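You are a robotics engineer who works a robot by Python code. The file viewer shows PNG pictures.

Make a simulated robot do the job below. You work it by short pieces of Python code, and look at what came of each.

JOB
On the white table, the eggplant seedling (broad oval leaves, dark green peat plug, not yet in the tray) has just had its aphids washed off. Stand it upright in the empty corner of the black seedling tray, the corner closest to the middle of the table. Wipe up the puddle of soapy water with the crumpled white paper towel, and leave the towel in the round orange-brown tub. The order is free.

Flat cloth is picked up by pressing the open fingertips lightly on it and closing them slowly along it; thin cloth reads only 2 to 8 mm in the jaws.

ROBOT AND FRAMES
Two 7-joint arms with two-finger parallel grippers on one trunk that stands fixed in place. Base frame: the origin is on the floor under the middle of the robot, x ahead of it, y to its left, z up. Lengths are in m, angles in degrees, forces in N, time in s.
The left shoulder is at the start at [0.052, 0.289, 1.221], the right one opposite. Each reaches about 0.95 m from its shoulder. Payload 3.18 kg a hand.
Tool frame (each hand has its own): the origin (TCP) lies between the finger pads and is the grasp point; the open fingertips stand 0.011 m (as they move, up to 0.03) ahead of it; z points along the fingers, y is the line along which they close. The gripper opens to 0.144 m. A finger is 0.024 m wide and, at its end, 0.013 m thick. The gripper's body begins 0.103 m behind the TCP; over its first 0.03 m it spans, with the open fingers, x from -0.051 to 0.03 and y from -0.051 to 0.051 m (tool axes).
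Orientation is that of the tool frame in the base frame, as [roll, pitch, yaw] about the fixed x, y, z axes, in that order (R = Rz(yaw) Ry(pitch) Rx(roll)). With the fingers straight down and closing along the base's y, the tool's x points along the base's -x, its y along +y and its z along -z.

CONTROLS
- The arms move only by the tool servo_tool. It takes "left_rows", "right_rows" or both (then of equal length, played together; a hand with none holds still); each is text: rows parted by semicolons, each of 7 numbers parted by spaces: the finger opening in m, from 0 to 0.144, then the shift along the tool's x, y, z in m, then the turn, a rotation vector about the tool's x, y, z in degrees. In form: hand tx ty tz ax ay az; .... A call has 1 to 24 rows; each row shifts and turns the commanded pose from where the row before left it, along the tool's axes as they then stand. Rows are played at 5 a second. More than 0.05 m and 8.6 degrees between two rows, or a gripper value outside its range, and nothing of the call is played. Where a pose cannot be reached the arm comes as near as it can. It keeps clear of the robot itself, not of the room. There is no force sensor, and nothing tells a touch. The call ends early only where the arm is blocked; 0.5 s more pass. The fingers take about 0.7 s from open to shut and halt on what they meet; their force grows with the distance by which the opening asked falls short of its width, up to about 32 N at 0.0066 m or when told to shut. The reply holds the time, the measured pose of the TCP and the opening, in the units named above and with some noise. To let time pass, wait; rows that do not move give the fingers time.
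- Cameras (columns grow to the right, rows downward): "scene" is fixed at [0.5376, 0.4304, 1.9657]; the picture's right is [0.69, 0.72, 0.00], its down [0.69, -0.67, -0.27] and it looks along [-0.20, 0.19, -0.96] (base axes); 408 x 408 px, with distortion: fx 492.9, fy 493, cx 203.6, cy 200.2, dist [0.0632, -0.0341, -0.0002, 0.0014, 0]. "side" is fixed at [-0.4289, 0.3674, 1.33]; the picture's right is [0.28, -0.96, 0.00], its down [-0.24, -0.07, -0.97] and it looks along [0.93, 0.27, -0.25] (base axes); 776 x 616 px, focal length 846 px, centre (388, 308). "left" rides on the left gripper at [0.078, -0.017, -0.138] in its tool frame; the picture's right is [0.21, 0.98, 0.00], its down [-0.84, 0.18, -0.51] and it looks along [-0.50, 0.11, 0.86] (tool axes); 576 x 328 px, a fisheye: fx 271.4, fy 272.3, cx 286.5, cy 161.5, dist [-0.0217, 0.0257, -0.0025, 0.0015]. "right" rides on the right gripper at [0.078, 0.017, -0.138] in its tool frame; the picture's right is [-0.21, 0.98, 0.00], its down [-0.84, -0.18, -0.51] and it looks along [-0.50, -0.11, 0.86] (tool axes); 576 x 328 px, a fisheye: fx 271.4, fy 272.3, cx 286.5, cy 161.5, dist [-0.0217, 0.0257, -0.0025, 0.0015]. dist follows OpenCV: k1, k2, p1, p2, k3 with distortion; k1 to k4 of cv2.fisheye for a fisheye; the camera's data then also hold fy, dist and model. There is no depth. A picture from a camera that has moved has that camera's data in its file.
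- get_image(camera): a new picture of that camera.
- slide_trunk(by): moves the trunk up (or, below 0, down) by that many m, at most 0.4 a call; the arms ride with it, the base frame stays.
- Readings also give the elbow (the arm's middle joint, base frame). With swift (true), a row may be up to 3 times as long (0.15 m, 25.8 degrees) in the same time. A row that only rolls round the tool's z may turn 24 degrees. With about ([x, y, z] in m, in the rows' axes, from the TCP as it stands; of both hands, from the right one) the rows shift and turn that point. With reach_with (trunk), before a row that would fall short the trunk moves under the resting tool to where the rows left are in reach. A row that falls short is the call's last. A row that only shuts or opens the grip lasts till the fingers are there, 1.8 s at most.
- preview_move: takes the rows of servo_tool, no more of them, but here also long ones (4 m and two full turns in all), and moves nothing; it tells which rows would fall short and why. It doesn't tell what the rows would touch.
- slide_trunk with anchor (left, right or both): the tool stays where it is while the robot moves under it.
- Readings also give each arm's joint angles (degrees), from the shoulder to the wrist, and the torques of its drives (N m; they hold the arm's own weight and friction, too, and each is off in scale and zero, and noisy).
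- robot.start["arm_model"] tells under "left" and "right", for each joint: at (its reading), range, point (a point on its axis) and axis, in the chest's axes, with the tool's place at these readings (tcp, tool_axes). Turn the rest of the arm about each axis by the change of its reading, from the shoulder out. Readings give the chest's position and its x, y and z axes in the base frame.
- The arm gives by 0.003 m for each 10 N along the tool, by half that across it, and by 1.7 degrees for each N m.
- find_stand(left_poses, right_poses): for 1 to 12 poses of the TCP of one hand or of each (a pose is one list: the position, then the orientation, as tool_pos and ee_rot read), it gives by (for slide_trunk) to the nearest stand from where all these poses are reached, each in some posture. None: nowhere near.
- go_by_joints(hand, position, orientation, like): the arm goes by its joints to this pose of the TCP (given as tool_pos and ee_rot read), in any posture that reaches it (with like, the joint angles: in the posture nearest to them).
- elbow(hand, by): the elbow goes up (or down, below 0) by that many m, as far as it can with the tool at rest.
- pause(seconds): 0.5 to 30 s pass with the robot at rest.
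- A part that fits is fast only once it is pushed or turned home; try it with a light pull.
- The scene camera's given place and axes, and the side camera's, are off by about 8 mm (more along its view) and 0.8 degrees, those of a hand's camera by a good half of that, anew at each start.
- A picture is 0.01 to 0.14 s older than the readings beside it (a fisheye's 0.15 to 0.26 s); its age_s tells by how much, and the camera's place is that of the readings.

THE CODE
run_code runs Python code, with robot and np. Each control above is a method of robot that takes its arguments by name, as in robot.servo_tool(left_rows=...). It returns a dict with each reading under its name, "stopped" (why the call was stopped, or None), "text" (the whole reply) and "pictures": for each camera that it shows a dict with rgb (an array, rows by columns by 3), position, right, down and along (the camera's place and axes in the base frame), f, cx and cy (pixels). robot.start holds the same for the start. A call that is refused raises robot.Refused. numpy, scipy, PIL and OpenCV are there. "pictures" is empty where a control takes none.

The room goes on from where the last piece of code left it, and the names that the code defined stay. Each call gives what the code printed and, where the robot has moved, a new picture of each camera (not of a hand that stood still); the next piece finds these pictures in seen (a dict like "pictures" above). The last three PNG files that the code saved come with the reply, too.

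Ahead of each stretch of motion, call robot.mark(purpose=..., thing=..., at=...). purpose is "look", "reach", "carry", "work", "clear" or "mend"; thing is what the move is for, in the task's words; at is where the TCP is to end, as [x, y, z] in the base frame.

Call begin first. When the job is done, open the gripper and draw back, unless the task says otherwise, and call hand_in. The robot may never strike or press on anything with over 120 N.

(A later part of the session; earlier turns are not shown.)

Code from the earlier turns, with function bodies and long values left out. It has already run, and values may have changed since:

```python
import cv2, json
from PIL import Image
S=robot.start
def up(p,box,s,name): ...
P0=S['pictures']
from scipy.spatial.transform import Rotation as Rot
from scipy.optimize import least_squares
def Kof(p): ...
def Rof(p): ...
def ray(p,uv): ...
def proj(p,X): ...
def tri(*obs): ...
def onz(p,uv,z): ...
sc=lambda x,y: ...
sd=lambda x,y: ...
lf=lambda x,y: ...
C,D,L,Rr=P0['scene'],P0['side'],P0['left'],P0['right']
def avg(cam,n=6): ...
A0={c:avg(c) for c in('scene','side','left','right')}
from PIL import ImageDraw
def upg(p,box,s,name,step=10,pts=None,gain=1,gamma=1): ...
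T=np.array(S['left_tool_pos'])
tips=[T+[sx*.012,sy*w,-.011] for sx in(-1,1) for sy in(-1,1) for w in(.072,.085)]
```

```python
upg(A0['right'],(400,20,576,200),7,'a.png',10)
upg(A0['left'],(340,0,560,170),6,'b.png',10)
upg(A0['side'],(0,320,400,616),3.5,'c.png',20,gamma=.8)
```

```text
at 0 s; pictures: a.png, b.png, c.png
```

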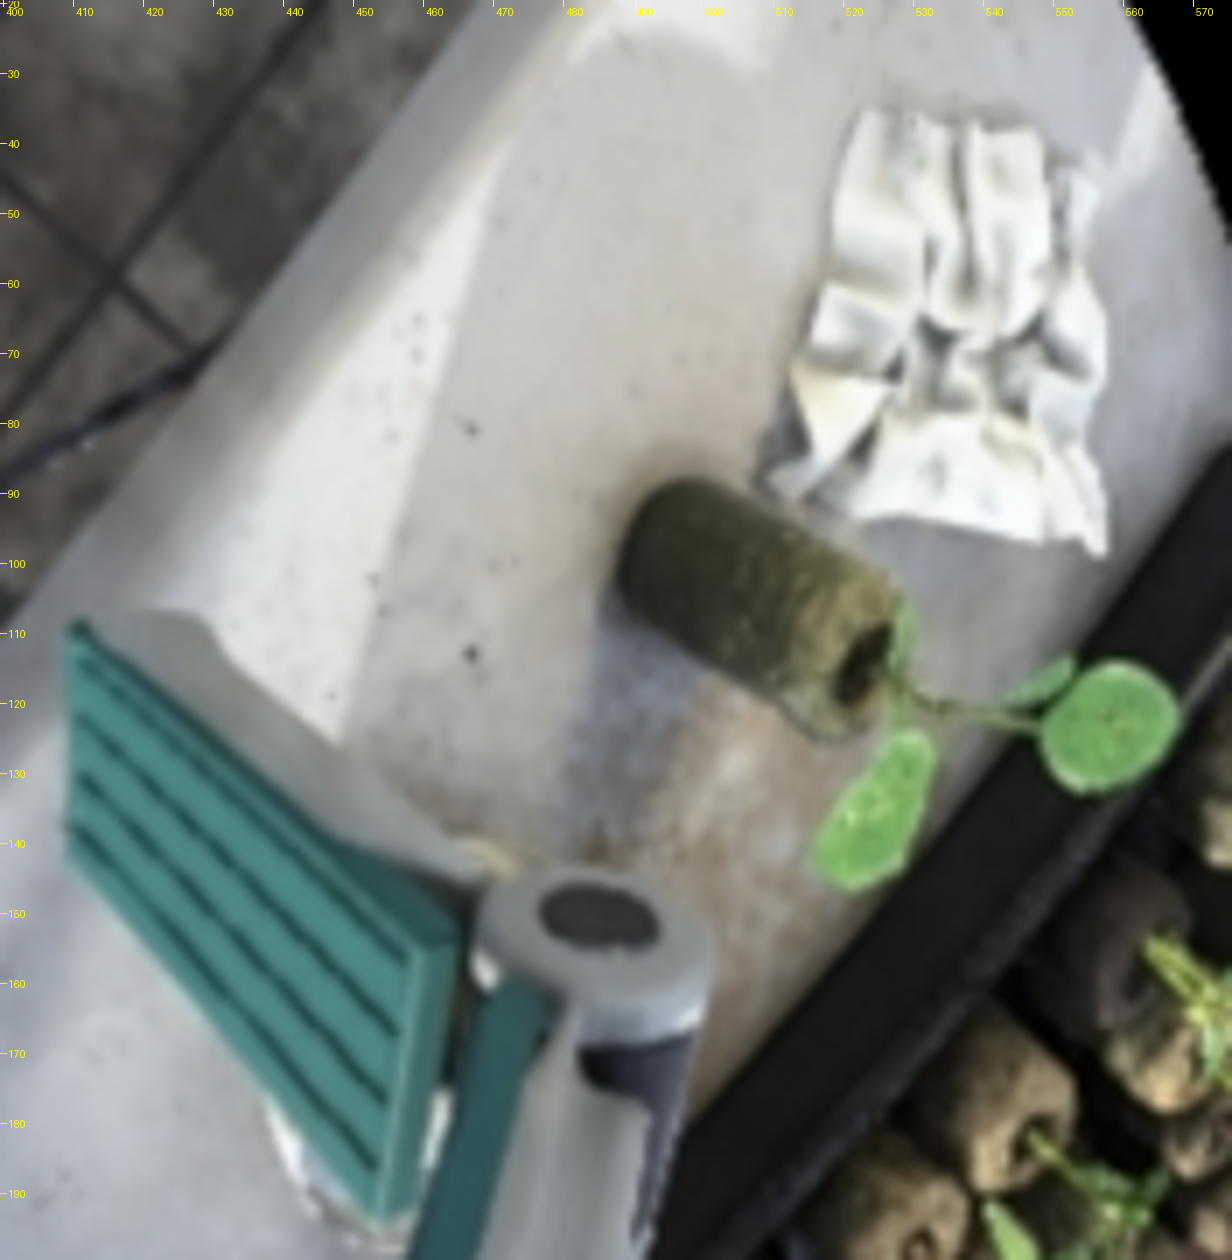

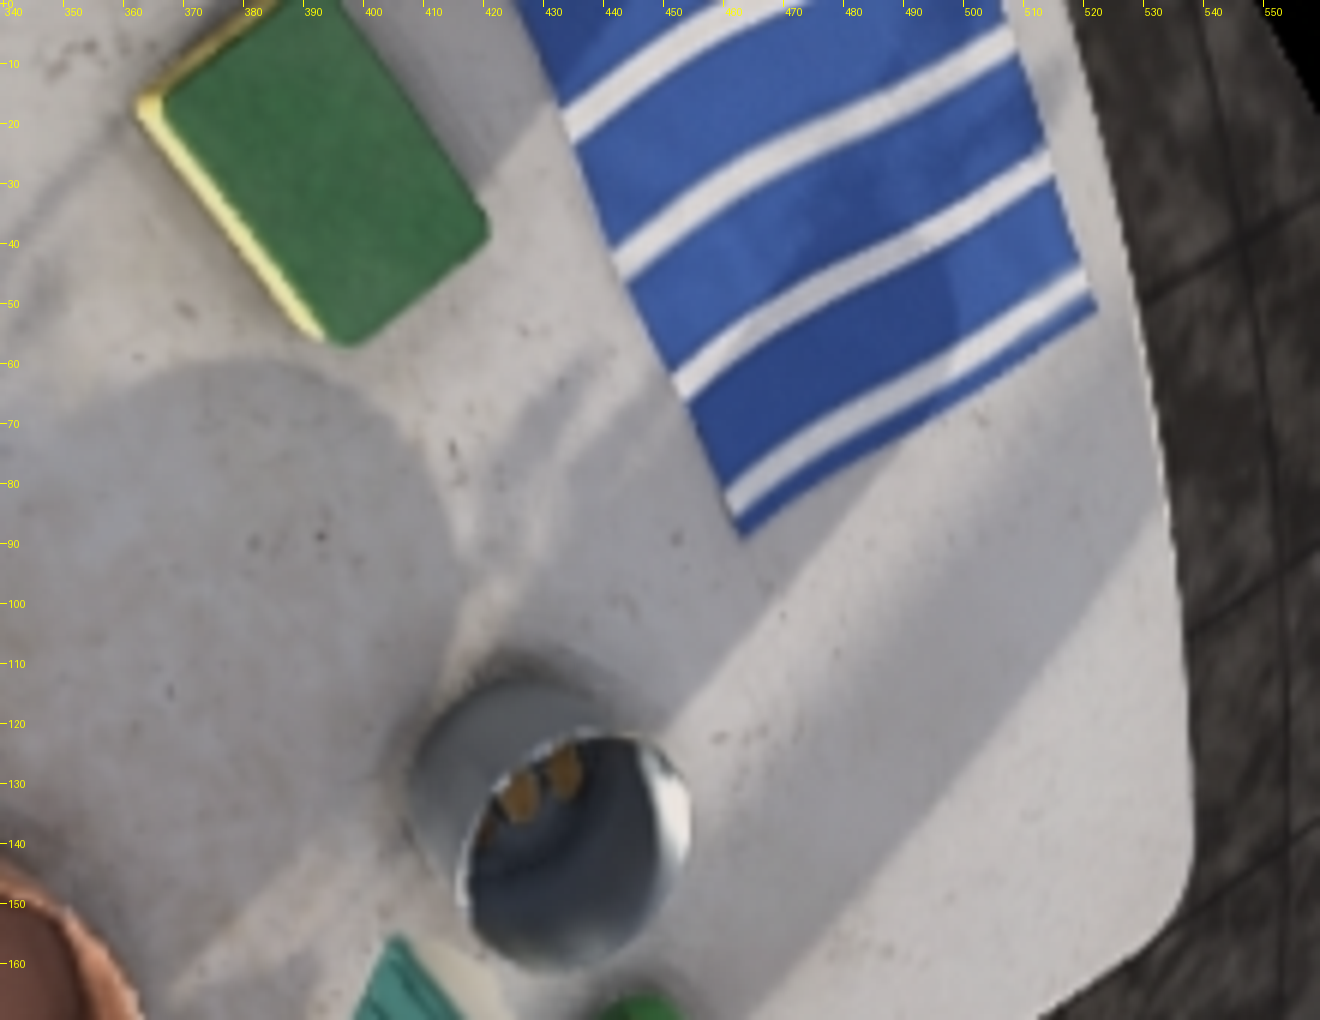

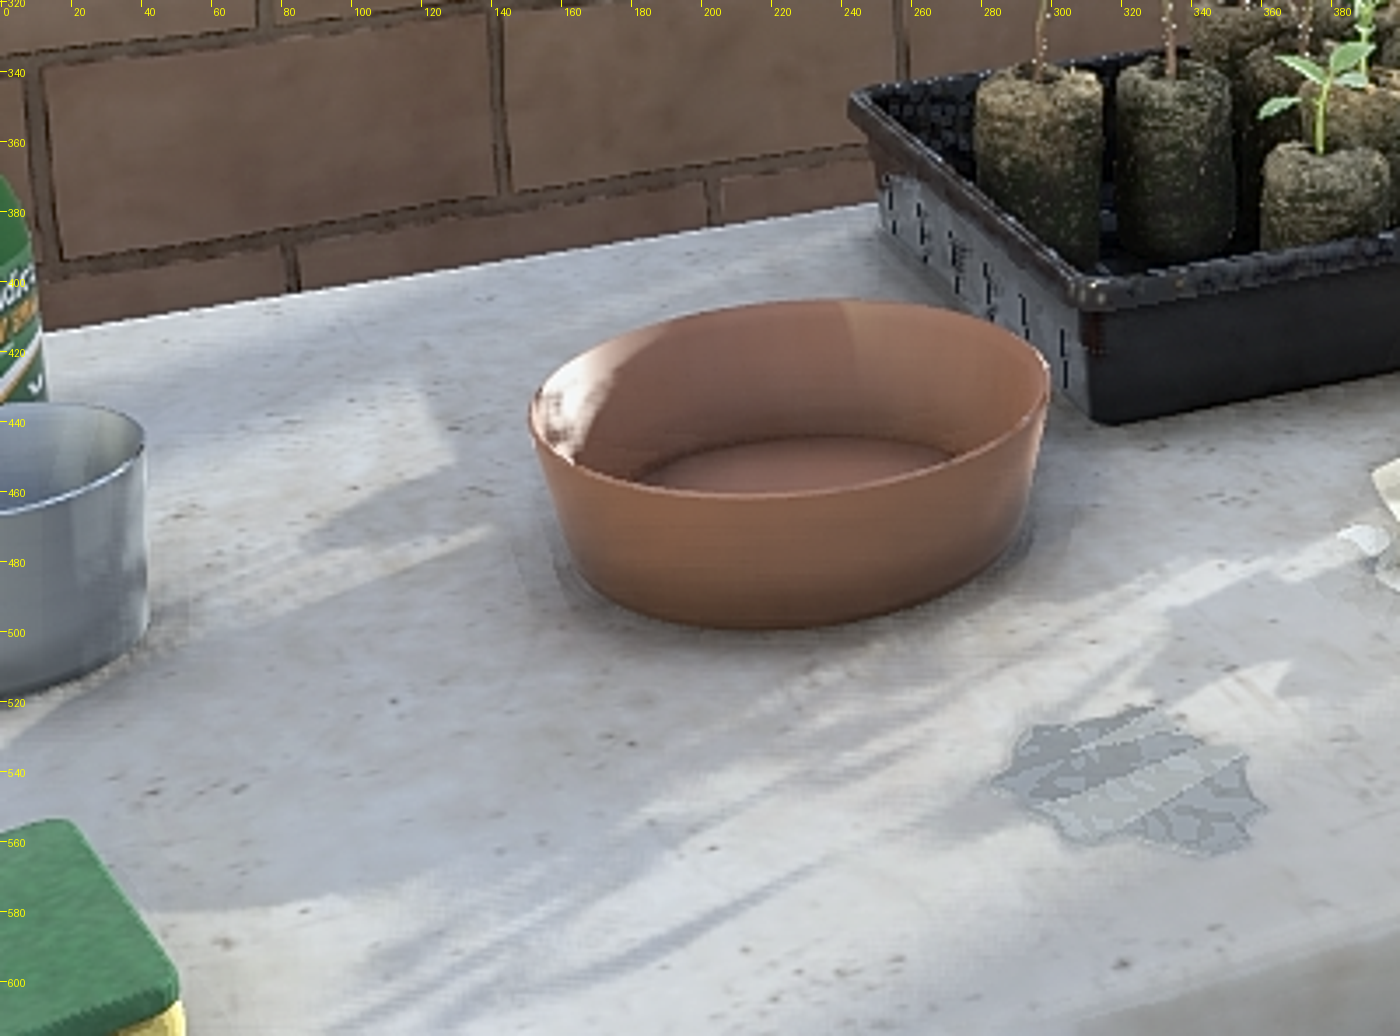

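```python
def Z(x0,y0,s): return lambda x,y:(x0+x/s-.5,y0+y/s-.5)
s1=Z(150,140,6);s2=Z(160,0,9);d1=Z(260,390,3.6);d2=Z(0,320,3.5);d3=Z(80,0,5);l1=Z(160,70,6);l2=Z(340,0,6);l3=Z(80,80,3);r1=Z(400,20,7)
pics=dict(A0)   # key-> picture ; camera name = key.split('_')[0]
tab=[{'scene':s1(233,1231),'side':d1(1246,271),'right':r1(471,654)},
{'scene':s1(98,1104),'side':d1(1248,356),'right':r1(472,429)},
{'scene':s1(200,443),'side':d1(537,494),'left':l1(323,304)},
{'scene':s1(134,1261),'side':d1(1343,305),'right':r1(374,580)},
{'scene':s1(355,400),'side':d1(392,428),'left':l1(468,407)},
{'scene':s1(290,186),'side':d1(166,522),'left':l1(612,224)},
{'scene':s2(985,304),'left':l2(677,539)},
{'scene':s2(414,736),'left':l2(186,309),'side':d2(225,943)},
{'scene':s2(743,717),'left':l2(321,537)},
{'scene':s2(768,540),'left':l2(453,450)}]
free=[{'scene':s1(662,711),'side':d1(558,99),'left':l1(380,846),'right':r1(1102,556)},
{'scene':s1(345,935),'side':d1(912,234),'left':l1(70,683)},
{'scene':s2(1031,218),'left':l2(742,540)},
{'scene':s1(487,863),'side':sd(790,390)},
{'scene':s1(212,1212),'side':sd(1140,418)},
]
# known: (pic, uv, sx, sy)
kn=[('side',d3(238,1026),-1,1),('side',d3(324,1012),1,1),('side',d3(1068,1062),-1,-1),
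('scene',s2(414,291),1,1),('scene',s2(330,215),-1,1),
('left',l1(152,256),-1,-1),('left',l1(145,460),1,-1),('left',l3(978,229),-1,1),('left',l3(938,313),1,1)]
cams=['scene','side','left','right']
def corr(p,c):
    q=dict(p);R=Rof(p);R2=R@Rot.from_rotvec(c[3:]).as_matrix()
    q['position']=np.array(p['position'])+R@c[:3];q['right'],q['down'],q['along']=R2.T;return q
known=[]  # (pic key, uv, X)
def BA(verbose=True):
    global CC,ZT,PT,PF
    x0=[np.zeros(24),[.903,.011,.011]]
    for t in tab: x0.append(tri(*[(pics[k],v) for k,v in t.items()])[0][:2])
    for t in free: x0.append(tri(*[(pics[k],v) for k,v in t.items()])[0])
    x0=np.concatenate(x0)
    def res(x):
        cc={c:x[6*i:6*i+6] for i,c in enumerate(cams)}
        Q={k:corr(p,cc[k.split('_')[0]]) for k,p in pics.items()}
        r=[];i=27
        for t in tab:
            X=[x[i],x[i+1],x[24]];i+=2
            for k,v in t.items(): r+=list((proj(Q[k],X)[0]-v)/.5)
        for t in free:
            X=x[i:i+3];i+=3
            for k,v in t.items(): r+=list((proj(Q[k],X)[0]-v)/.8)
        for k,v,sx,sy in kn: r+=list((proj(Q[k],T+[sx*x[25],sy*.072,-x[26]])[0]-v)/1.)
        for k,v,X in known: r+=list((proj(Q[k],X)[0]-v)/1.)
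        r+=[(x[25]-.0115)/.001,(x[26]-.011)/.001]
        for c in cams:
            f=1 if c in('scene','side') else .55
            r+=list(cc[c][:3]/(f*np.array([.005,.005,.008])))+list(cc[c][3:]/np.radians(.5*f))
        return np.array(r)
    o=least_squares(res,x0,loss='soft_l1',x_scale=.01)
    x=o.x;CC={c:x[6*i:6*i+6] for i,c in enumerate(cams)};ZT=x[24]
    cov=np.linalg.inv(o.jac.T@o.jac)
    PT=x[27:27+2*len(tab)].reshape(-1,2);PF=x[27+2*len(tab):].reshape(-1,3)
    if verbose:
        print('table z',ZT,np.sqrt(cov[24,24]),x[25:27]);print(o.fun.round(1))
        for c in cams: print(c,(CC[c][:3]*1000).round(1),np.degrees(CC[c][3:]).round(2))
        print(PT.round(4),PF.round(4),np.sqrt(np.diag(cov))[27:33])
np.set_printoptions(suppress=True,linewidth=150)
BA()
```

```text
table z 0.9043605635305226 0.0023028004927483138 [0.01171518 0.01099273]
[ 0.2  0.3 -0.2  0.  -0.4 -0.3  0.8 -0.1  0.1 -0.3 -0.6 -0.6 -0.2  0.  -0.3 -0.3 -0.5 -0.  -0.8 -0.4  0.2  0.5  1.9  6.9 -0.8  0.  -0.6 -2.6 -1.3
 -0.2  1.3  1.9  0.4  1.   3.4 -0.5  0.3  0.1 -0.1 -0.3  0.1  0.1  0.2  0.   0.1  0.2  0.3  0.1 -0.  -0.2 -6.3 -0.7 -0.   3.1  0.4 -0.4  0.3  0.1
 -0.1 -0.   0.  -0.1  0.2 -4.7  1.2  0.2  0.7  0.8  0.  -0.  -0.  -0.  -0.6  0.9 -0.6 -0.1 -0.3  0.3 -0.2 -0.   0.7  0.1 -0.4 -0.5 -0.   0.2  0.6
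  0.2  0.1 -0.3  0.   0.2 -0.1 -0.  -0.3 -0.3 -0.   0.1  0.2 -0.   0.3  1.3  0.  -1.4  0.3  0.9  0.1 -0.1  1.6  0.7 -0.3 -0.3 -1.7  0.5  0.4 -0.2
 -0.4  0.4 -0.   0.3  0.1 -0.4  0.  -0.1]
scene [1.5 6.5 0.4] [-0.68  0.15  0.44]
side [ 0.4 -0.5 13. ] [ 0.36 -0.17 -0.16]
left [-4.7  1.3  1.7] [-0.06 -0.12  0.11]
right [-0.   1.   0.4] [-0.1   0.   -0.02]
[[0.5384 0.3888]
 [0.4757 0.3851]
 [0.3295 0.5718]
 [0.5206 0.3577]
 [0.3572 0.6236]
 [0.2839 0.6645]
 [0.151  1.0318]
 [0.1346 0.8326]
 [0.1915 0.8984]
 [0.1533 0.9352]] [[0.5179 0.616  0.9458]
 [0.4897 0.4903 0.9248]
 [0.1424 1.0575 0.9075]
 [0.5156 0.5233 1.0406]
 [0.5304 0.3924 1.0369]] [0.00274695 0.00207626 0.00256978 0.00197571 0.00178218 0.00123215]
at 0 s; pictures: none, as the robot has not moved
```

```python
tab=[t for i,t in enumerate(tab) if i not in(4,5)]
free[0].pop('right'); free[1].pop('left')
BA()
def cp(p,c): return corr(p,CC[c])
C,D,L,Rr=[cp(A0[c],c) for c in cams]
# top-down rectified views
def rect(p,z,x0,x1,y0,y1,res=.0005,gain=1,gamma=1):
    xs=np.arange(x1,x0,-res);ys=np.arange(y1,y0,-res)
    X,Y=np.meshgrid(xs,ys,indexing='ij');P=np.stack([X,Y,np.full_like(X,z)],-1).reshape(-1,3)
    uv=proj(p,P).reshape(*X.shape,2).astype(np.float32)
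    a=(255*np.clip(p['rgb']/255.*gain,0,1)**gamma).astype(np.uint8)
    im=Image.fromarray(cv2.remap(a,uv[...,0],uv[...,1],cv2.INTER_CUBIC));d=ImageDraw.Draw(im)
    for x in np.arange(np.ceil(x0/.05)*.05,x1,.05):
        for y in np.arange(np.ceil(y0/.05)*.05,y1,.05):
            u,v=(y1-y)/res,(x1-x)/res;d.line([u-4,v,u+4,v],fill=(255,0,0));d.line([u,v-4,u,v+4],fill=(255,0,0));d.text((u+3,v+2),'%.2f,%.2f'%(x,y),fill=(255,255,0))
    return im
rect(C,ZT,.15,.75,.3,.95).save('a.png')
rect(L,ZT,.15,.75,.3,.95).save('b.png')
upg(A0['scene'],(280,190,408,330),9,'c.png',10,gamma=.55)
```

```text
table z 0.9040291854368787 0.0023390249614746207 [0.01171328 0.01101453]
[ 0.1  0.4 -0.3 -0.1 -0.4 -0.4  0.7 -0.   0.  -0.3 -0.6 -0.6 -0.2  0.2 -0.3 -0.2 -0.4 -0.1 -0.9 -0.4  0.2  0.4  1.9  6.9  0.4  0.2 -0.  -0.4  0.1
  0.2  0.3  0.   0.1  0.2  0.3  0.2  0.  -0.3 -6.5 -0.7 -0.   2.8  0.3 -0.4  0.3 -0.   0.1 -0.2  1.4 -3.8  1.   0.1  0.  -0.  -0.  -0.  -0.7  1.
 -0.7 -0.1 -0.3  0.3 -0.3 -0.   0.7  0.1 -0.4 -0.6  0.   0.3  0.6  0.3  0.1 -0.2  0.   0.2 -0.1 -0.  -0.2 -0.3  0.   0.1  0.2  0.   0.3  1.2  0.1
 -1.4  0.3  0.8  0.1 -0.3  1.6  0.6 -0.4 -0.4 -1.7  0.5  0.4 -0.2 -0.4  0.4 -0.   0.3  0.1 -0.3 -0.  -0.1]
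scene [1.6 6.  0.4] [-0.7   0.15  0.42]
side [ 0.7 -1.4 13.1] [ 0.29 -0.2  -0.18]
left [-4.7  1.3  1.7] [-0.06 -0.12  0.11]
right [-0.   0.9  0.5] [-0.09 -0.01 -0.02]
[[0.5384 0.3889]
 [0.4757 0.3852]
 [0.3296 0.5719]
 [0.5206 0.3578]
 [0.151  1.0321]
 [0.1346 0.8327]
 [0.1914 0.8986]
 [0.1531 0.9352]] [[0.5178 0.6161 0.9454]
 [0.4921 0.4909 0.9234]
 [0.1424 1.0574 0.9076]
 [0.5155 0.5235 1.0402]
 [0.5303 0.3926 1.0366]] [0.00289134 0.002238   0.00270617 0.00212496 0.00180284 0.00127776]
at 0 s; pictures: a.png, b.png, c.png
```

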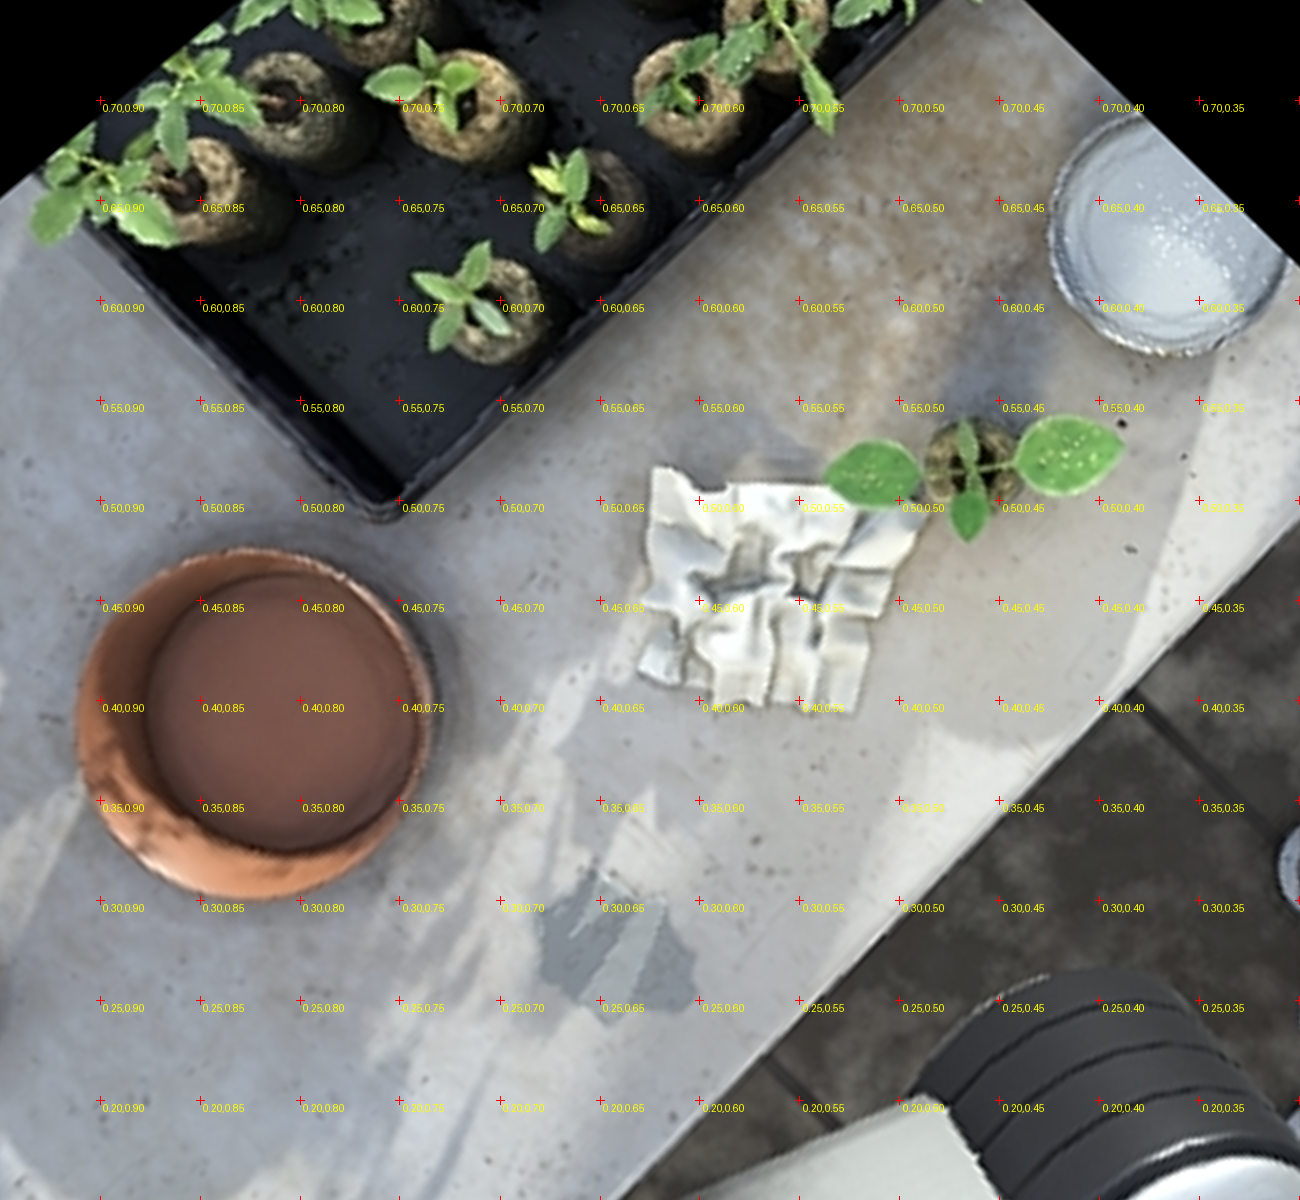

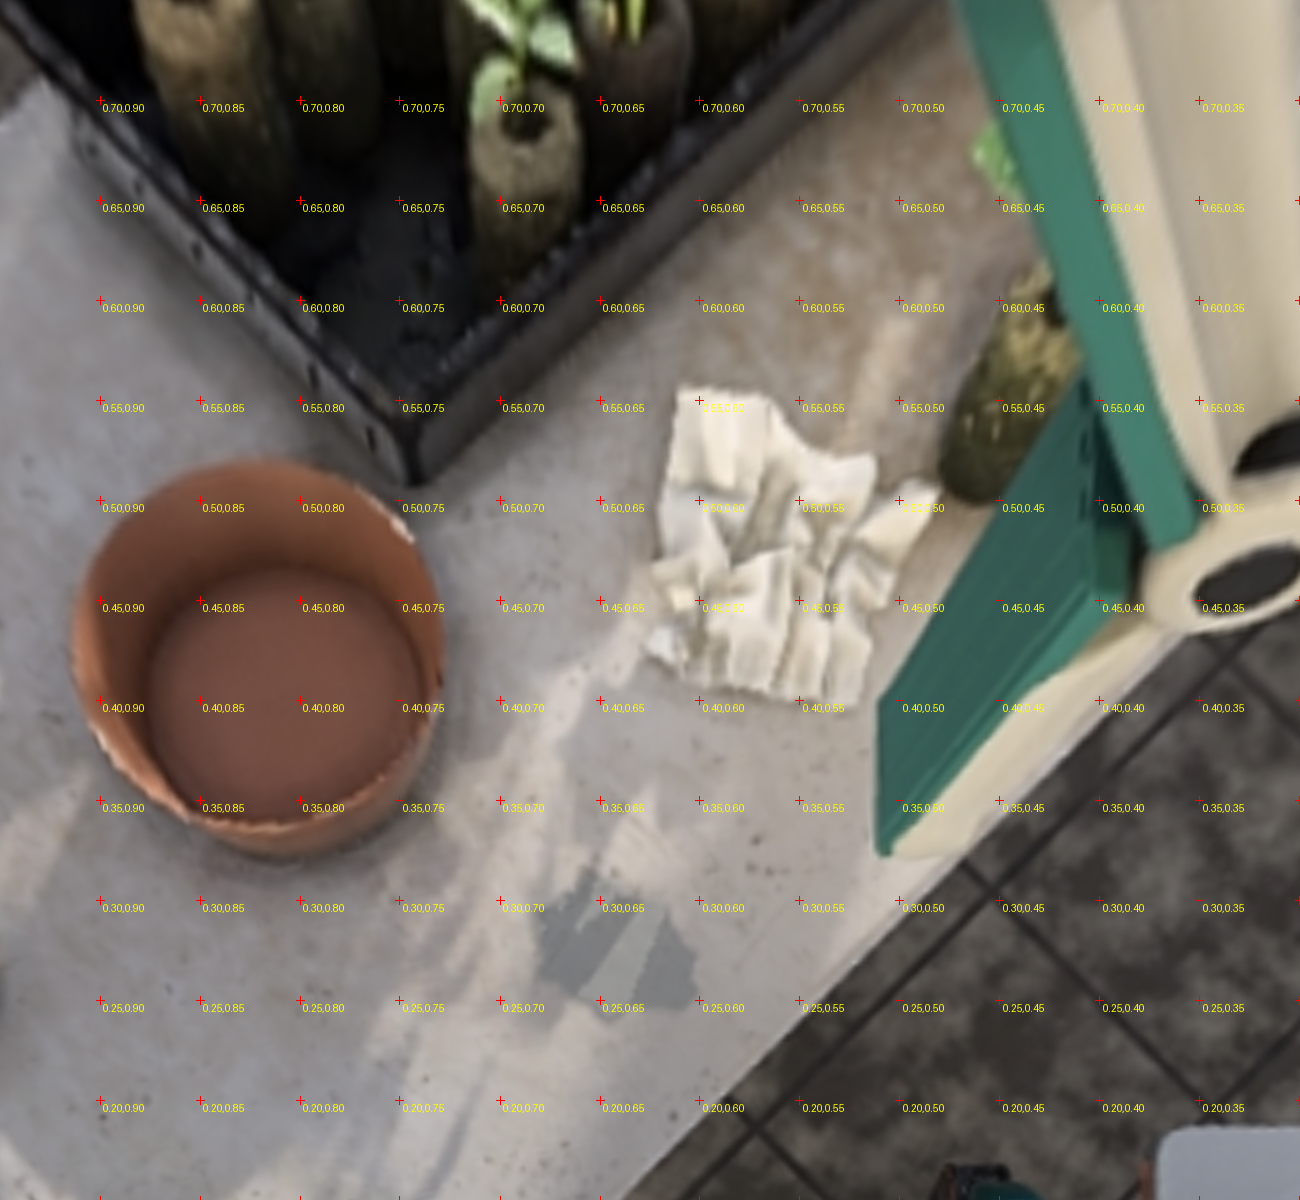

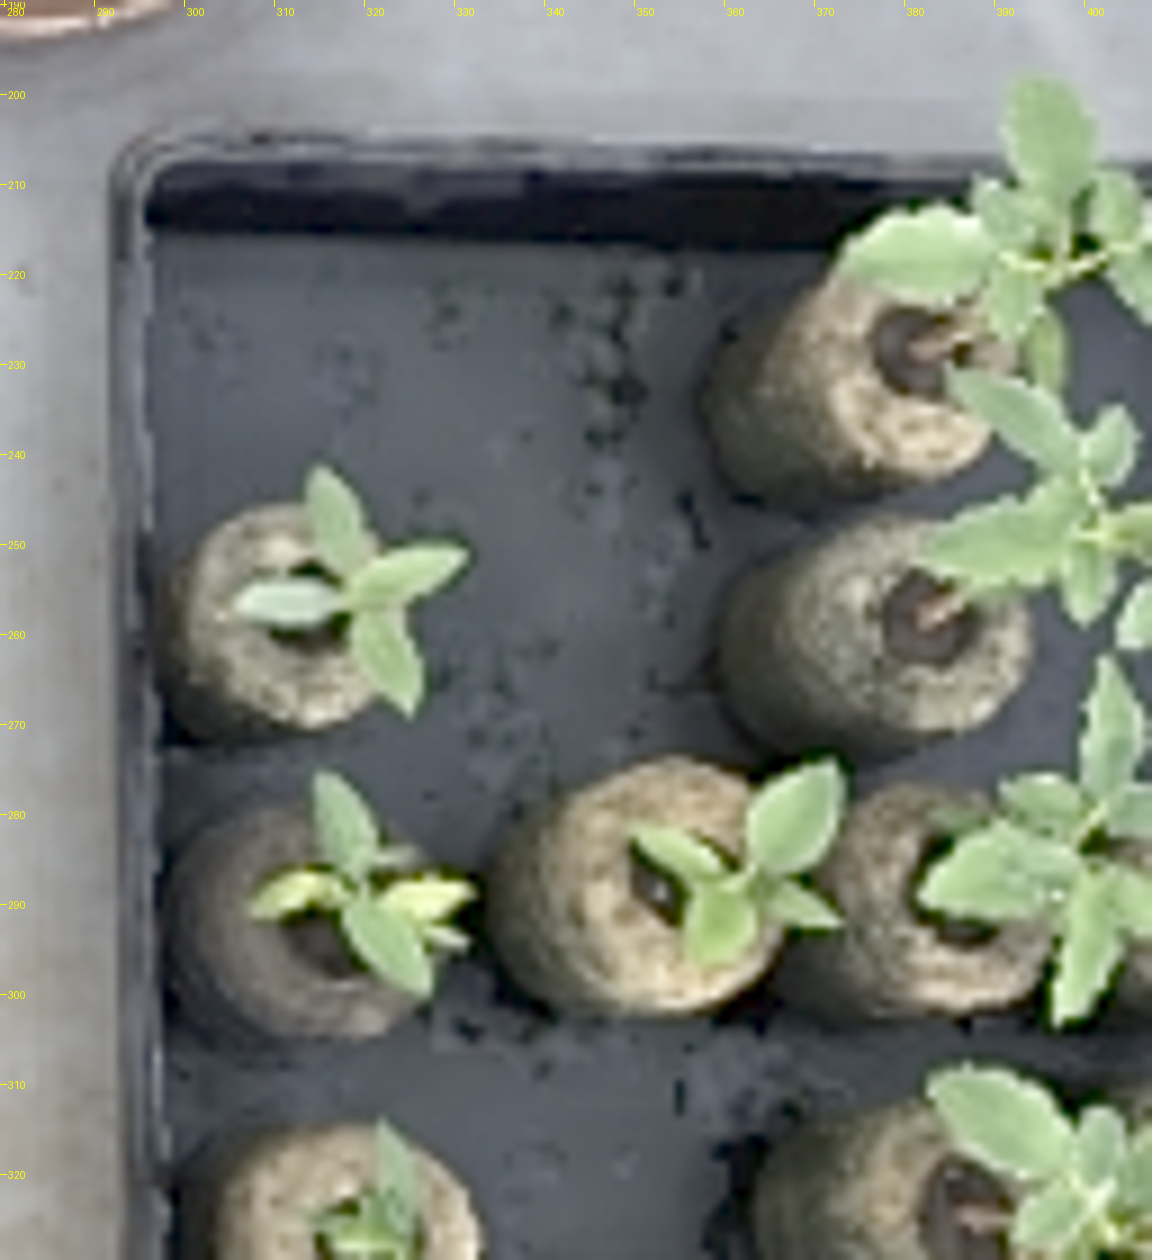

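```python
upg(A0['side'],(480,335,620,485),8,'a.png',10,gamma=.8)
upg(A0['scene'],(175,275,240,350),14,'b.png',5,gamma=.8)
upg(A0['side'],(235,310,445,450),6.5,'c.png',10,gamma=.55)
```

```text
at 0 s; pictures: a.png, b.png, c.png
```

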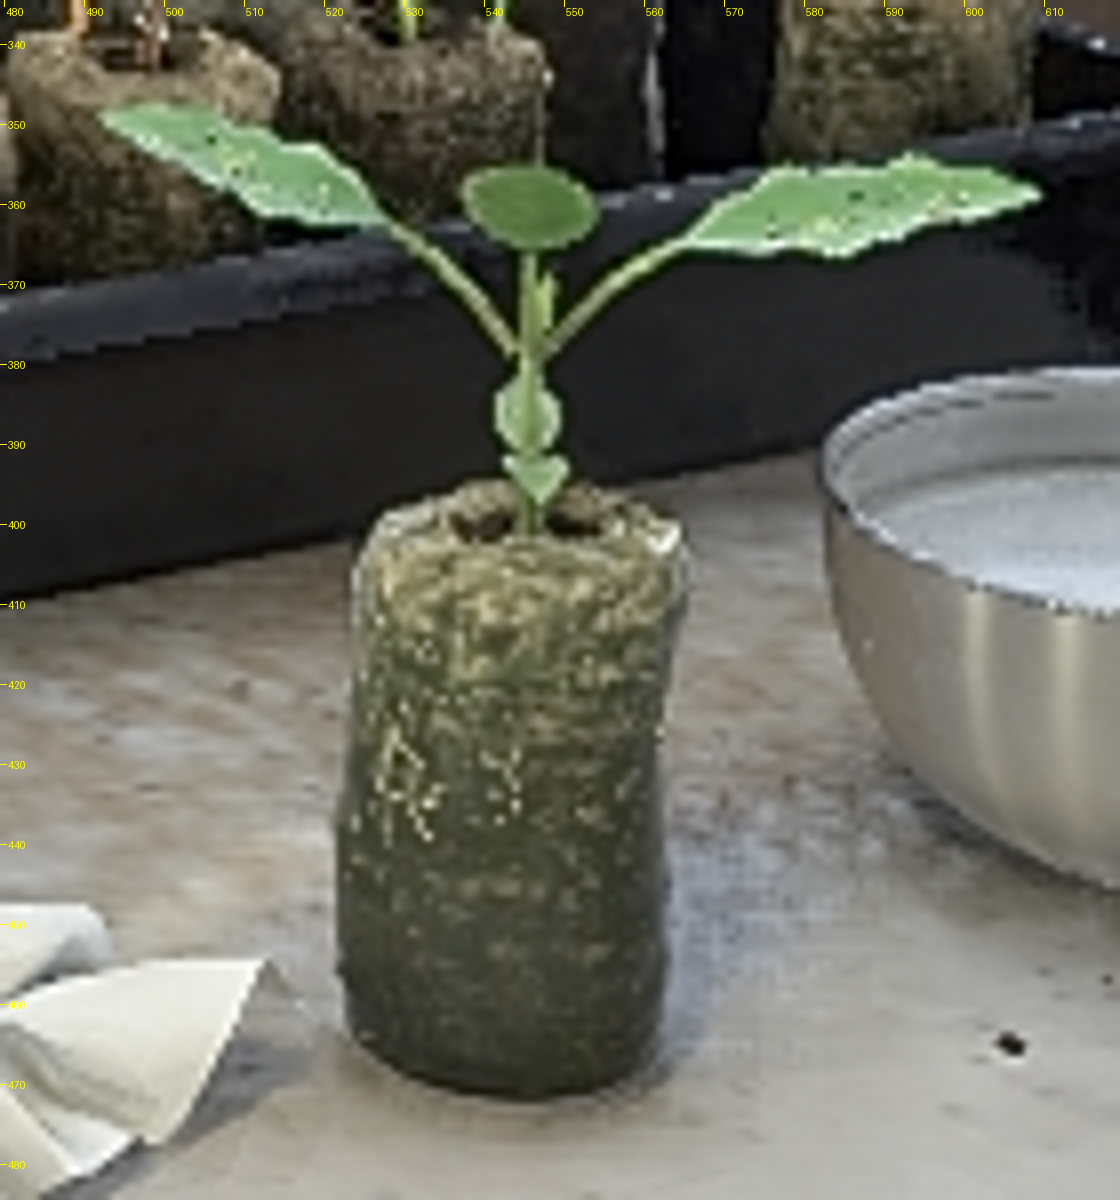

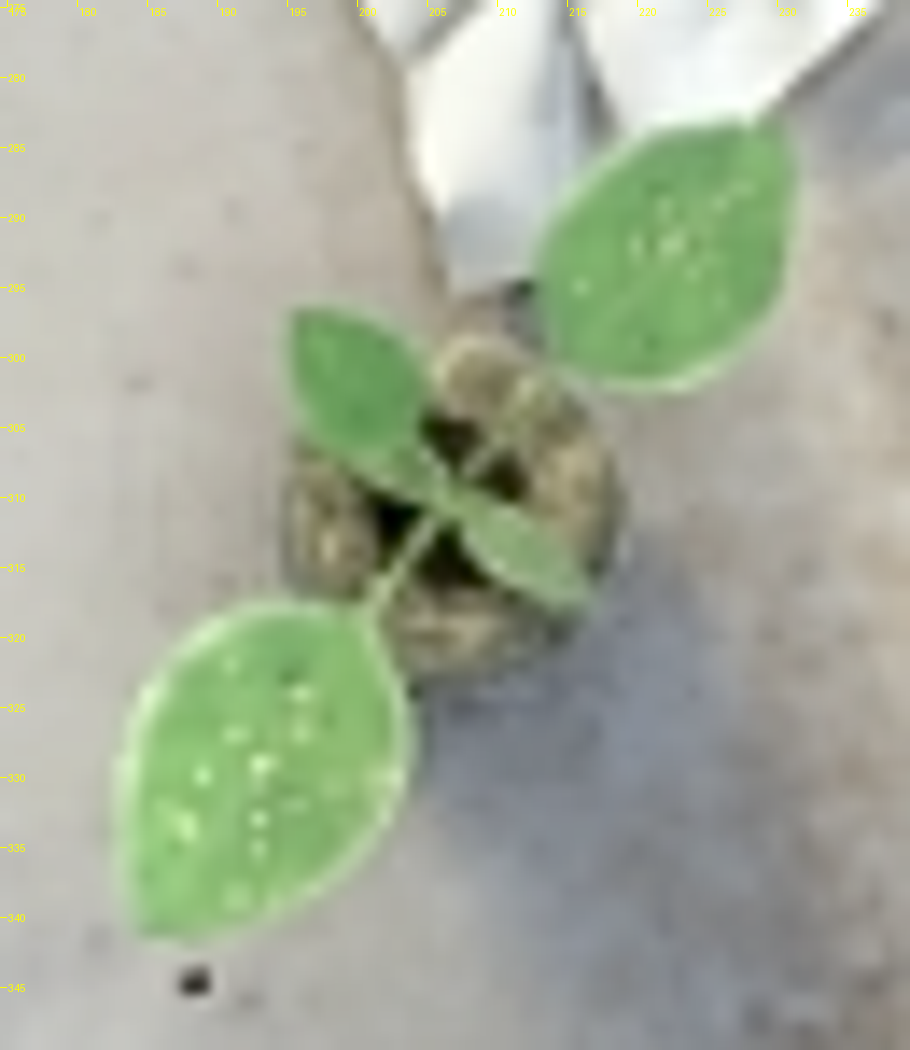

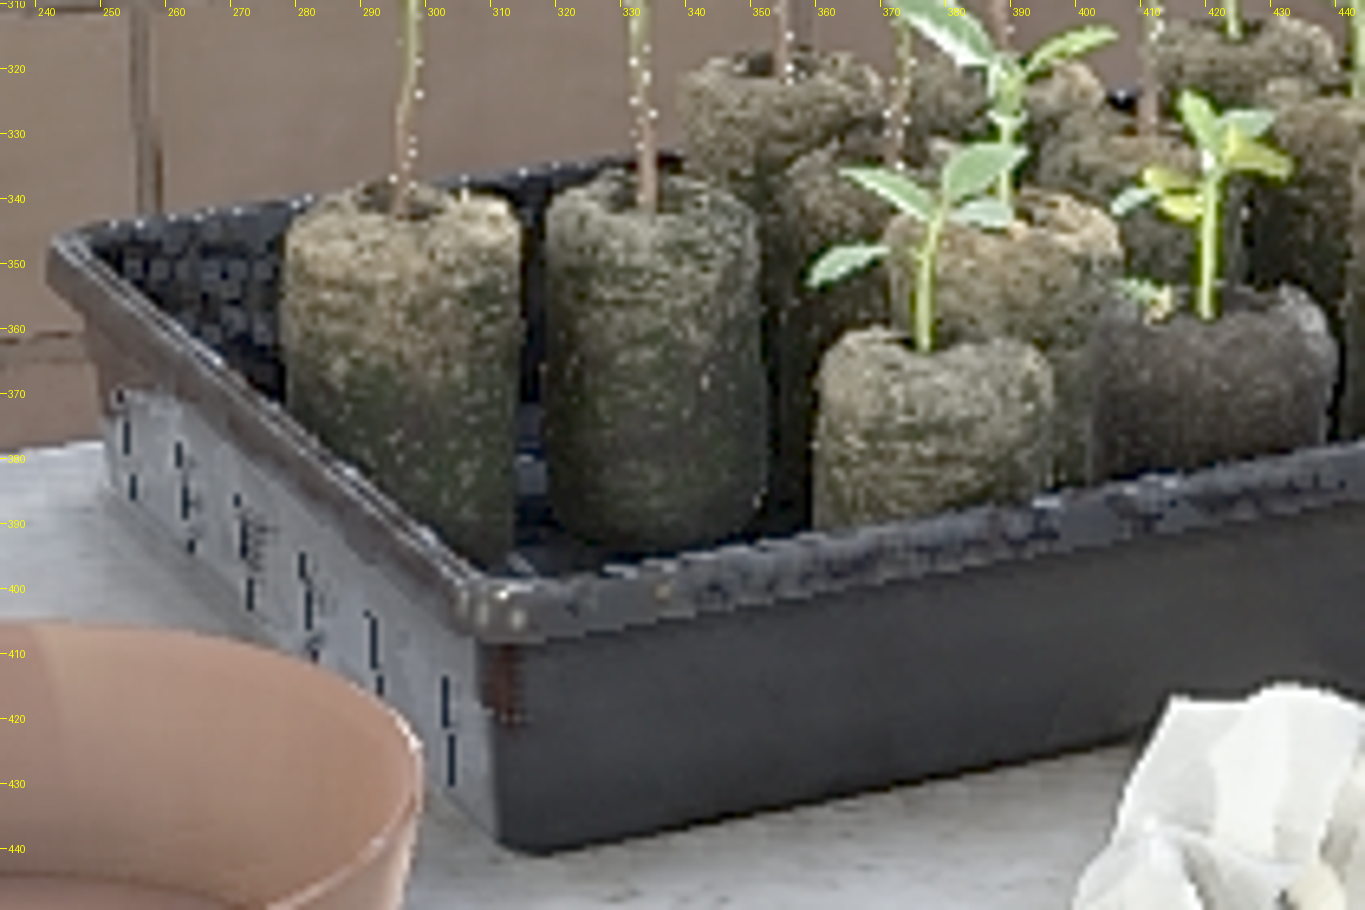

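```python
d4=Z(480,335,8);s4=Z(175,275,14);d5=Z(235,310,6.5);s5=Z(280,190,9)
print('plug top',tri((C,s4(450,508)),(D,d4(525,520)),(Rr,r1(862,665))))
print('plug bottom front',onz(D,d4(510,1098),ZT))
print('width px',(668-337)/8, np.linalg.norm(np.array([.52,.46,.94])-D['position']))
print('small leaf tip',tri((C,s4(295,312)),(D,d4(535,200))))
print('small leaf base',tri((C,s4(415,440)),(D,d4(528,250))))
print('coty far',tri((C,s4(590,603)),(D,d4(527,380))))
print('big L base',tri((C,s4(555,370)),(D,d4(385,220))))
print('big R base',tri((C,s4(372,610)),(D,d4(688,243))))
print('rim corner top',tri((C,s5(140,165)),(D,d5(495,583))))
print('bottom corner',onz(D,d5(520,853),ZT),onz(L,l1(725,810),ZT))
print('bottom edge long',onz(D,d5(1130,745),ZT),onz(L,l1(110,1080),ZT))
print('bottom edge short',onz(D,d5(105,495),ZT),onz(L,l1(1025,1150),ZT))
for z in(.955,.96):
    print(z,'inner rim',[onz(C,s5(*q),z) for q in[(148,200),(152,700),(165,1240),(200,165),(860,178)]])
    print('side rim top',[onz(D,d5(*q),z) for q in[(540,580),(1360,447),(470,570),(70,235)]])
print('floor edge',[onz(C,s5(*q),ZT+.003) for q in[(150,232),(500,242),(830,252)]])
print('nb top',tri((C,s5(292,612)),(D,d5(930,350))))
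print('nb leaf',tri((C,s5(315,465)),(D,d5(808,282))),tri((C,s5(468,555)),(D,d5(843,172))),tri((C,s5(412,715)),(D,d5(1025,150))))
print('nb2',tri((C,s5(925,352)),(D,d5(400,205))),'nb3',tri((C,s5(930,615)),(D,d5(648,195))))
print('nb3 bottom',onz(D,d5(655,552),ZT+.003))
print('tall leaf',tri((C,s5(840,262)),(D,sd(130,172))))
# tub
rim_s=[sc(*q) for q in[(452,270),(762,272),(605,123),(610,417)]]
for z in(.95,.955,.96): print(z,[onz(C,q,z)[:2] for q in rim_s],[onz(D,d2(*q),z)[:2] for q in[(530,415),(1048,378),(830,299),(750,495)]])
```

```text
plug top (array([0.518 , 0.4607, 0.985 ]), [0.0002, 0.0001, 0.0002])
plug bottom front [0.498  0.4568 0.904 ]
width px 41.375 1.0173649443918429
small leaf tip (array([0.4877, 0.4601, 1.0429]), [0.0014, 0.0014])
small leaf base (array([0.5098, 0.4617, 1.0284]), [0.0002, 0.0002])
coty far (array([0.5407, 0.4643, 0.9984]), [0.0006, 0.0006])
big L base (array([0.5162, 0.482 , 1.0289]), [0.0006, 0.0006])
big R base (array([0.5214, 0.4414, 1.0278]), [0.0012, 0.0012])
rim corner top (array([0.496 , 0.7416, 0.9621]), [0.0012, 0.0012])
bottom corner [0.5046 0.7424 0.904 ] [0.5068 0.7417 0.904 ]
bottom edge long [0.5921 0.6443 0.904 ] [0.7448 0.4853 0.904 ]
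bottom edge short [0.669  0.9092 0.904 ] [0.687  0.9218 0.904 ]
0.955 inner rim [array([0.5031, 0.7378, 0.955 ]), array([0.583, 0.653, 0.955]), array([0.6649, 0.5684, 0.955 ]), array([0.5058, 0.7526, 0.955 ]), array([0.6141, 0.8594, 0.955 ])]
side rim top [array([0.5185, 0.7427, 0.955 ]), array([0.6418, 0.6089, 0.955 ]), array([0.5197, 0.7577, 0.955 ]), array([0.7011, 0.9315, 0.955 ])]
0.96 inner rim [array([0.5033, 0.7362, 0.96  ]), array([0.5828, 0.6519, 0.96  ]), array([0.6643, 0.5677, 0.96  ]), array([0.506, 0.751, 0.96 ]), array([0.6138, 0.8573, 0.96  ])]
side rim top [array([0.506 , 0.7377, 0.96  ]), array([0.6276, 0.6057, 0.96  ]), array([0.5072, 0.7525, 0.96  ]), array([0.6861, 0.924 , 0.96  ])]
floor edge [array([0.507, 0.747, 0.907]), array([0.5677, 0.8058, 0.907 ]), array([0.6246, 0.8607, 0.907 ])]
nb top (array([0.5897, 0.6843, 0.9847]), [0.0016, 0.0016])
nb leaf (array([0.5708, 0.7054, 1.0031]), [0.0, 0.0]) (array([0.6064, 0.7102, 1.0156]), [0.0004, 0.0004]) (array([0.6206, 0.6755, 1.0192]), [0.0002, 0.0002])
nb2 (array([0.6479, 0.8254, 0.9867]), [0.0002, 0.0002]) nb3 (array([0.6876, 0.7828, 0.9816]), [0.0004, 0.0004])
nb3 bottom [0.6627 0.7727 0.907 ]
tall leaf (array([0.6067, 0.8139, 1.0808]), [0.024, 0.024])
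0.95 [array([0.3387, 0.746 ]), array([0.4568, 0.8651]), array([0.3372, 0.8679]), array([0.4557, 0.747 ])] [array([0.3579, 0.8811]), array([0.4355, 0.7336]), array([0.4809, 0.8361]), array([0.3236, 0.7842])]
0.955 [array([0.3397, 0.7444]), array([0.4572, 0.8629]), array([0.3383, 0.8657]), array([0.4562, 0.7454])] [array([0.3476, 0.8743]), array([0.4242, 0.7288]), array([0.469, 0.83 ]), array([0.3138, 0.7787])]
0.96 [array([0.3407, 0.7428]), array([0.4577, 0.8608]), array([0.3393, 0.8635]), array([0.4566, 0.7438])] [array([0.3374, 0.8676]), array([0.413, 0.724]), array([0.4571, 0.8238]), array([0.304 , 0.7732])]
at 0 s; pictures: none, as the robot has not moved
```

```python
from scipy.interpolate import PchipInterpolator, CubicSpline
R0=np.diag([-1.,1,-1])
def ori(yaw,tilt): return Rot.from_euler('z',yaw,degrees=True).as_matrix()@Rot.from_euler('y',-tilt,degrees=True).as_matrix()@R0
def eul(R): return Rot.from_matrix(R).as_euler('xyz',degrees=True)
def meas(r): return np.array(r['left_tool_pos']),Rot.from_euler('xyz',r['left_ee_rot'],degrees=True).as_matrix()
cur=dict(p=np.array(S['left_tool_pos']),yaw=0.,tilt=0.,g=.144)
def rows_of(poses,start=None):
    s=start or cur; p,R=s['p'],ori(s['yaw'],s['tilt']); out=[]
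    for q in poses:
        p2,R2=np.array(q[:3]),ori(q[3],q[4])
        t=R.T@(p2-p);a=Rot.from_matrix(R.T@R2).as_rotvec(degrees=True)
        out.append('%.4f %.5f %.5f %.5f %.3f %.3f %.3f'%(q[5],*t,*a));p,R=p2,R2
    return '; '.join(out)
def vec(s=None):
    s=s or cur; return np.r_[s['p'],s['yaw'],s['tilt'],s['g']]
def path(wps,step=.035,ang=6.,start=None,ease=True,n=None):
    W=np.array([vec(start)]+[np.r_[w] for w in wps],float)
    cost=lambda d:np.maximum(np.linalg.norm(d[:,:3],axis=1)/step,np.hypot(d[:,3],d[:,4])/ang)
    s=np.r_[0,np.cumsum(np.maximum(cost(np.diff(W,axis=0)),1e-3))]
    f=PchipInterpolator(s,W); ss=np.linspace(0,s[-1],600); F=f(ss)
    c=np.r_[0,np.cumsum(np.maximum(cost(np.diff(F,axis=0)),1e-6))]
    n=n or int(np.ceil(c[-1]))+(2 if ease else 0)
    w=np.ones(n)
    if ease and n>=4: w[0]=.5;w[-1]=.35;w[-2]=.7
    t=np.cumsum(w)/w.sum()*c[-1]
    return f(np.interp(t,c,ss))
def show(r):
    print({k:r[k] for k in('stopped','time_s','left_tool_pos','left_ee_rot','left_finger_gap','left_joint angles','left_joint torques','left_elbow','chest position') if k in r})
def play(poses,**kw):
    global last
    r=robot.servo_tool(left_rows=rows_of(poses),**kw);q=poses[-1]
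    cur.update(p=np.array(q[:3]),yaw=q[3],tilt=q[4],g=q[5]);last=r;show(r)
    p,R=meas(r);print('err mm',((p-cur['p'])*1000).round(1),'deg',Rot.from_matrix(R@ori(q[3],q[4]).T).as_rotvec(degrees=True).round(2))
    return r
TH=50;TIP=.028
def grasp_tcp(axis_xy,zlow,yaw,e=.004):
    R=ori(yaw,TH);f=np.array([np.cos(np.radians(yaw)),np.sin(np.radians(yaw)),0])
    low=np.r_[axis_xy,zlow]+e*f
    return low-.012*R[:,0]-TIP*R[:,2]
YG=6.;YP=-10.
G=grasp_tcp([.519,.4605],.962,YG);PL=grasp_tcp([.5516,.7393],.965,YP)
zG=ori(YG,TH)[:,2];zP=ori(YP,TH)[:,2]
print(G,PL)
PRE=G-.075*zG
app=path([np.r_[G-.14*zG+[0,.02,.015],YG,TH-6,.095],np.r_[PRE,YG,TH,.085]])
print(app.round(3))
print(robot.preview_move(left_rows=rows_of(app))['text'])
allp=[app[4],app[9],app[-1],np.r_[G,YG,TH,.085],np.r_[G+[0,0,.1],YG,TH,.045],np.r_[PL+[0,0,.1],YP,TH,.045],np.r_[PL,YP,TH,.045],np.r_[PL-.1*zP,YP,TH,.06],[.45,.565,1.05,0,0,.14],[.45,.565,.92,0,0,.14],[.277,.642,.94,0,0,.02],[.397,.805,1.,0,0,.02]]
print(robot.preview_move(left_rows=rows_of(allp))['text'])
```

```text
[0.50931754 0.45948233 0.98919059] [0.54201212 0.7409906  0.99219059]
[[ 0.197  0.682  1.248  0.416  2.205  0.142]
 [ 0.213  0.655  1.241  1.229  6.574  0.138]
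 [ 0.23   0.629  1.232  2.012 10.881  0.134]
 [ 0.247  0.605  1.221  2.756 15.114  0.13 ]
 [ 0.266  0.581  1.21   3.451 19.264  0.125]
 [ 0.284  0.559  1.196  4.087 23.319  0.121]
 [ 0.304  0.538  1.181  4.654 27.268  0.117]
 [ 0.324  0.519  1.164  5.139 31.103  0.112]
 [ 0.345  0.502  1.147  5.528 34.812  0.107]
 [ 0.366  0.487  1.128  5.81  38.389  0.103]
 [ 0.388  0.475  1.108  5.969 41.826  0.098]
 [ 0.41   0.465  1.087  6.    45.062  0.093]
 [ 0.431  0.458  1.063  6.    47.658  0.089]
 [ 0.445  0.455  1.046  6.    49.238  0.086]
 [ 0.452  0.453  1.037  6.    50.     0.085]]
left hand would fall short: row 9, 10, 11, 12, 13, 14, 15 (row 9: the arm would meet the robot's body; short by 0.031 m and 4.0 degrees; the last pose is in reach with the trunk moved by -0.25 m; with reach_with the robot looks for a place from which the rows are in reach)
left hand would fall short: row 2, 3, 4, 5, 6, 10 (row 2: the arm would meet the robot's body; short by 0.049 m and 6.0 degrees; another posture of the arm reaches the last pose; with reach_with the robot looks for a place from which the rows are in reach)
at 0 s; pictures: scene, side
```

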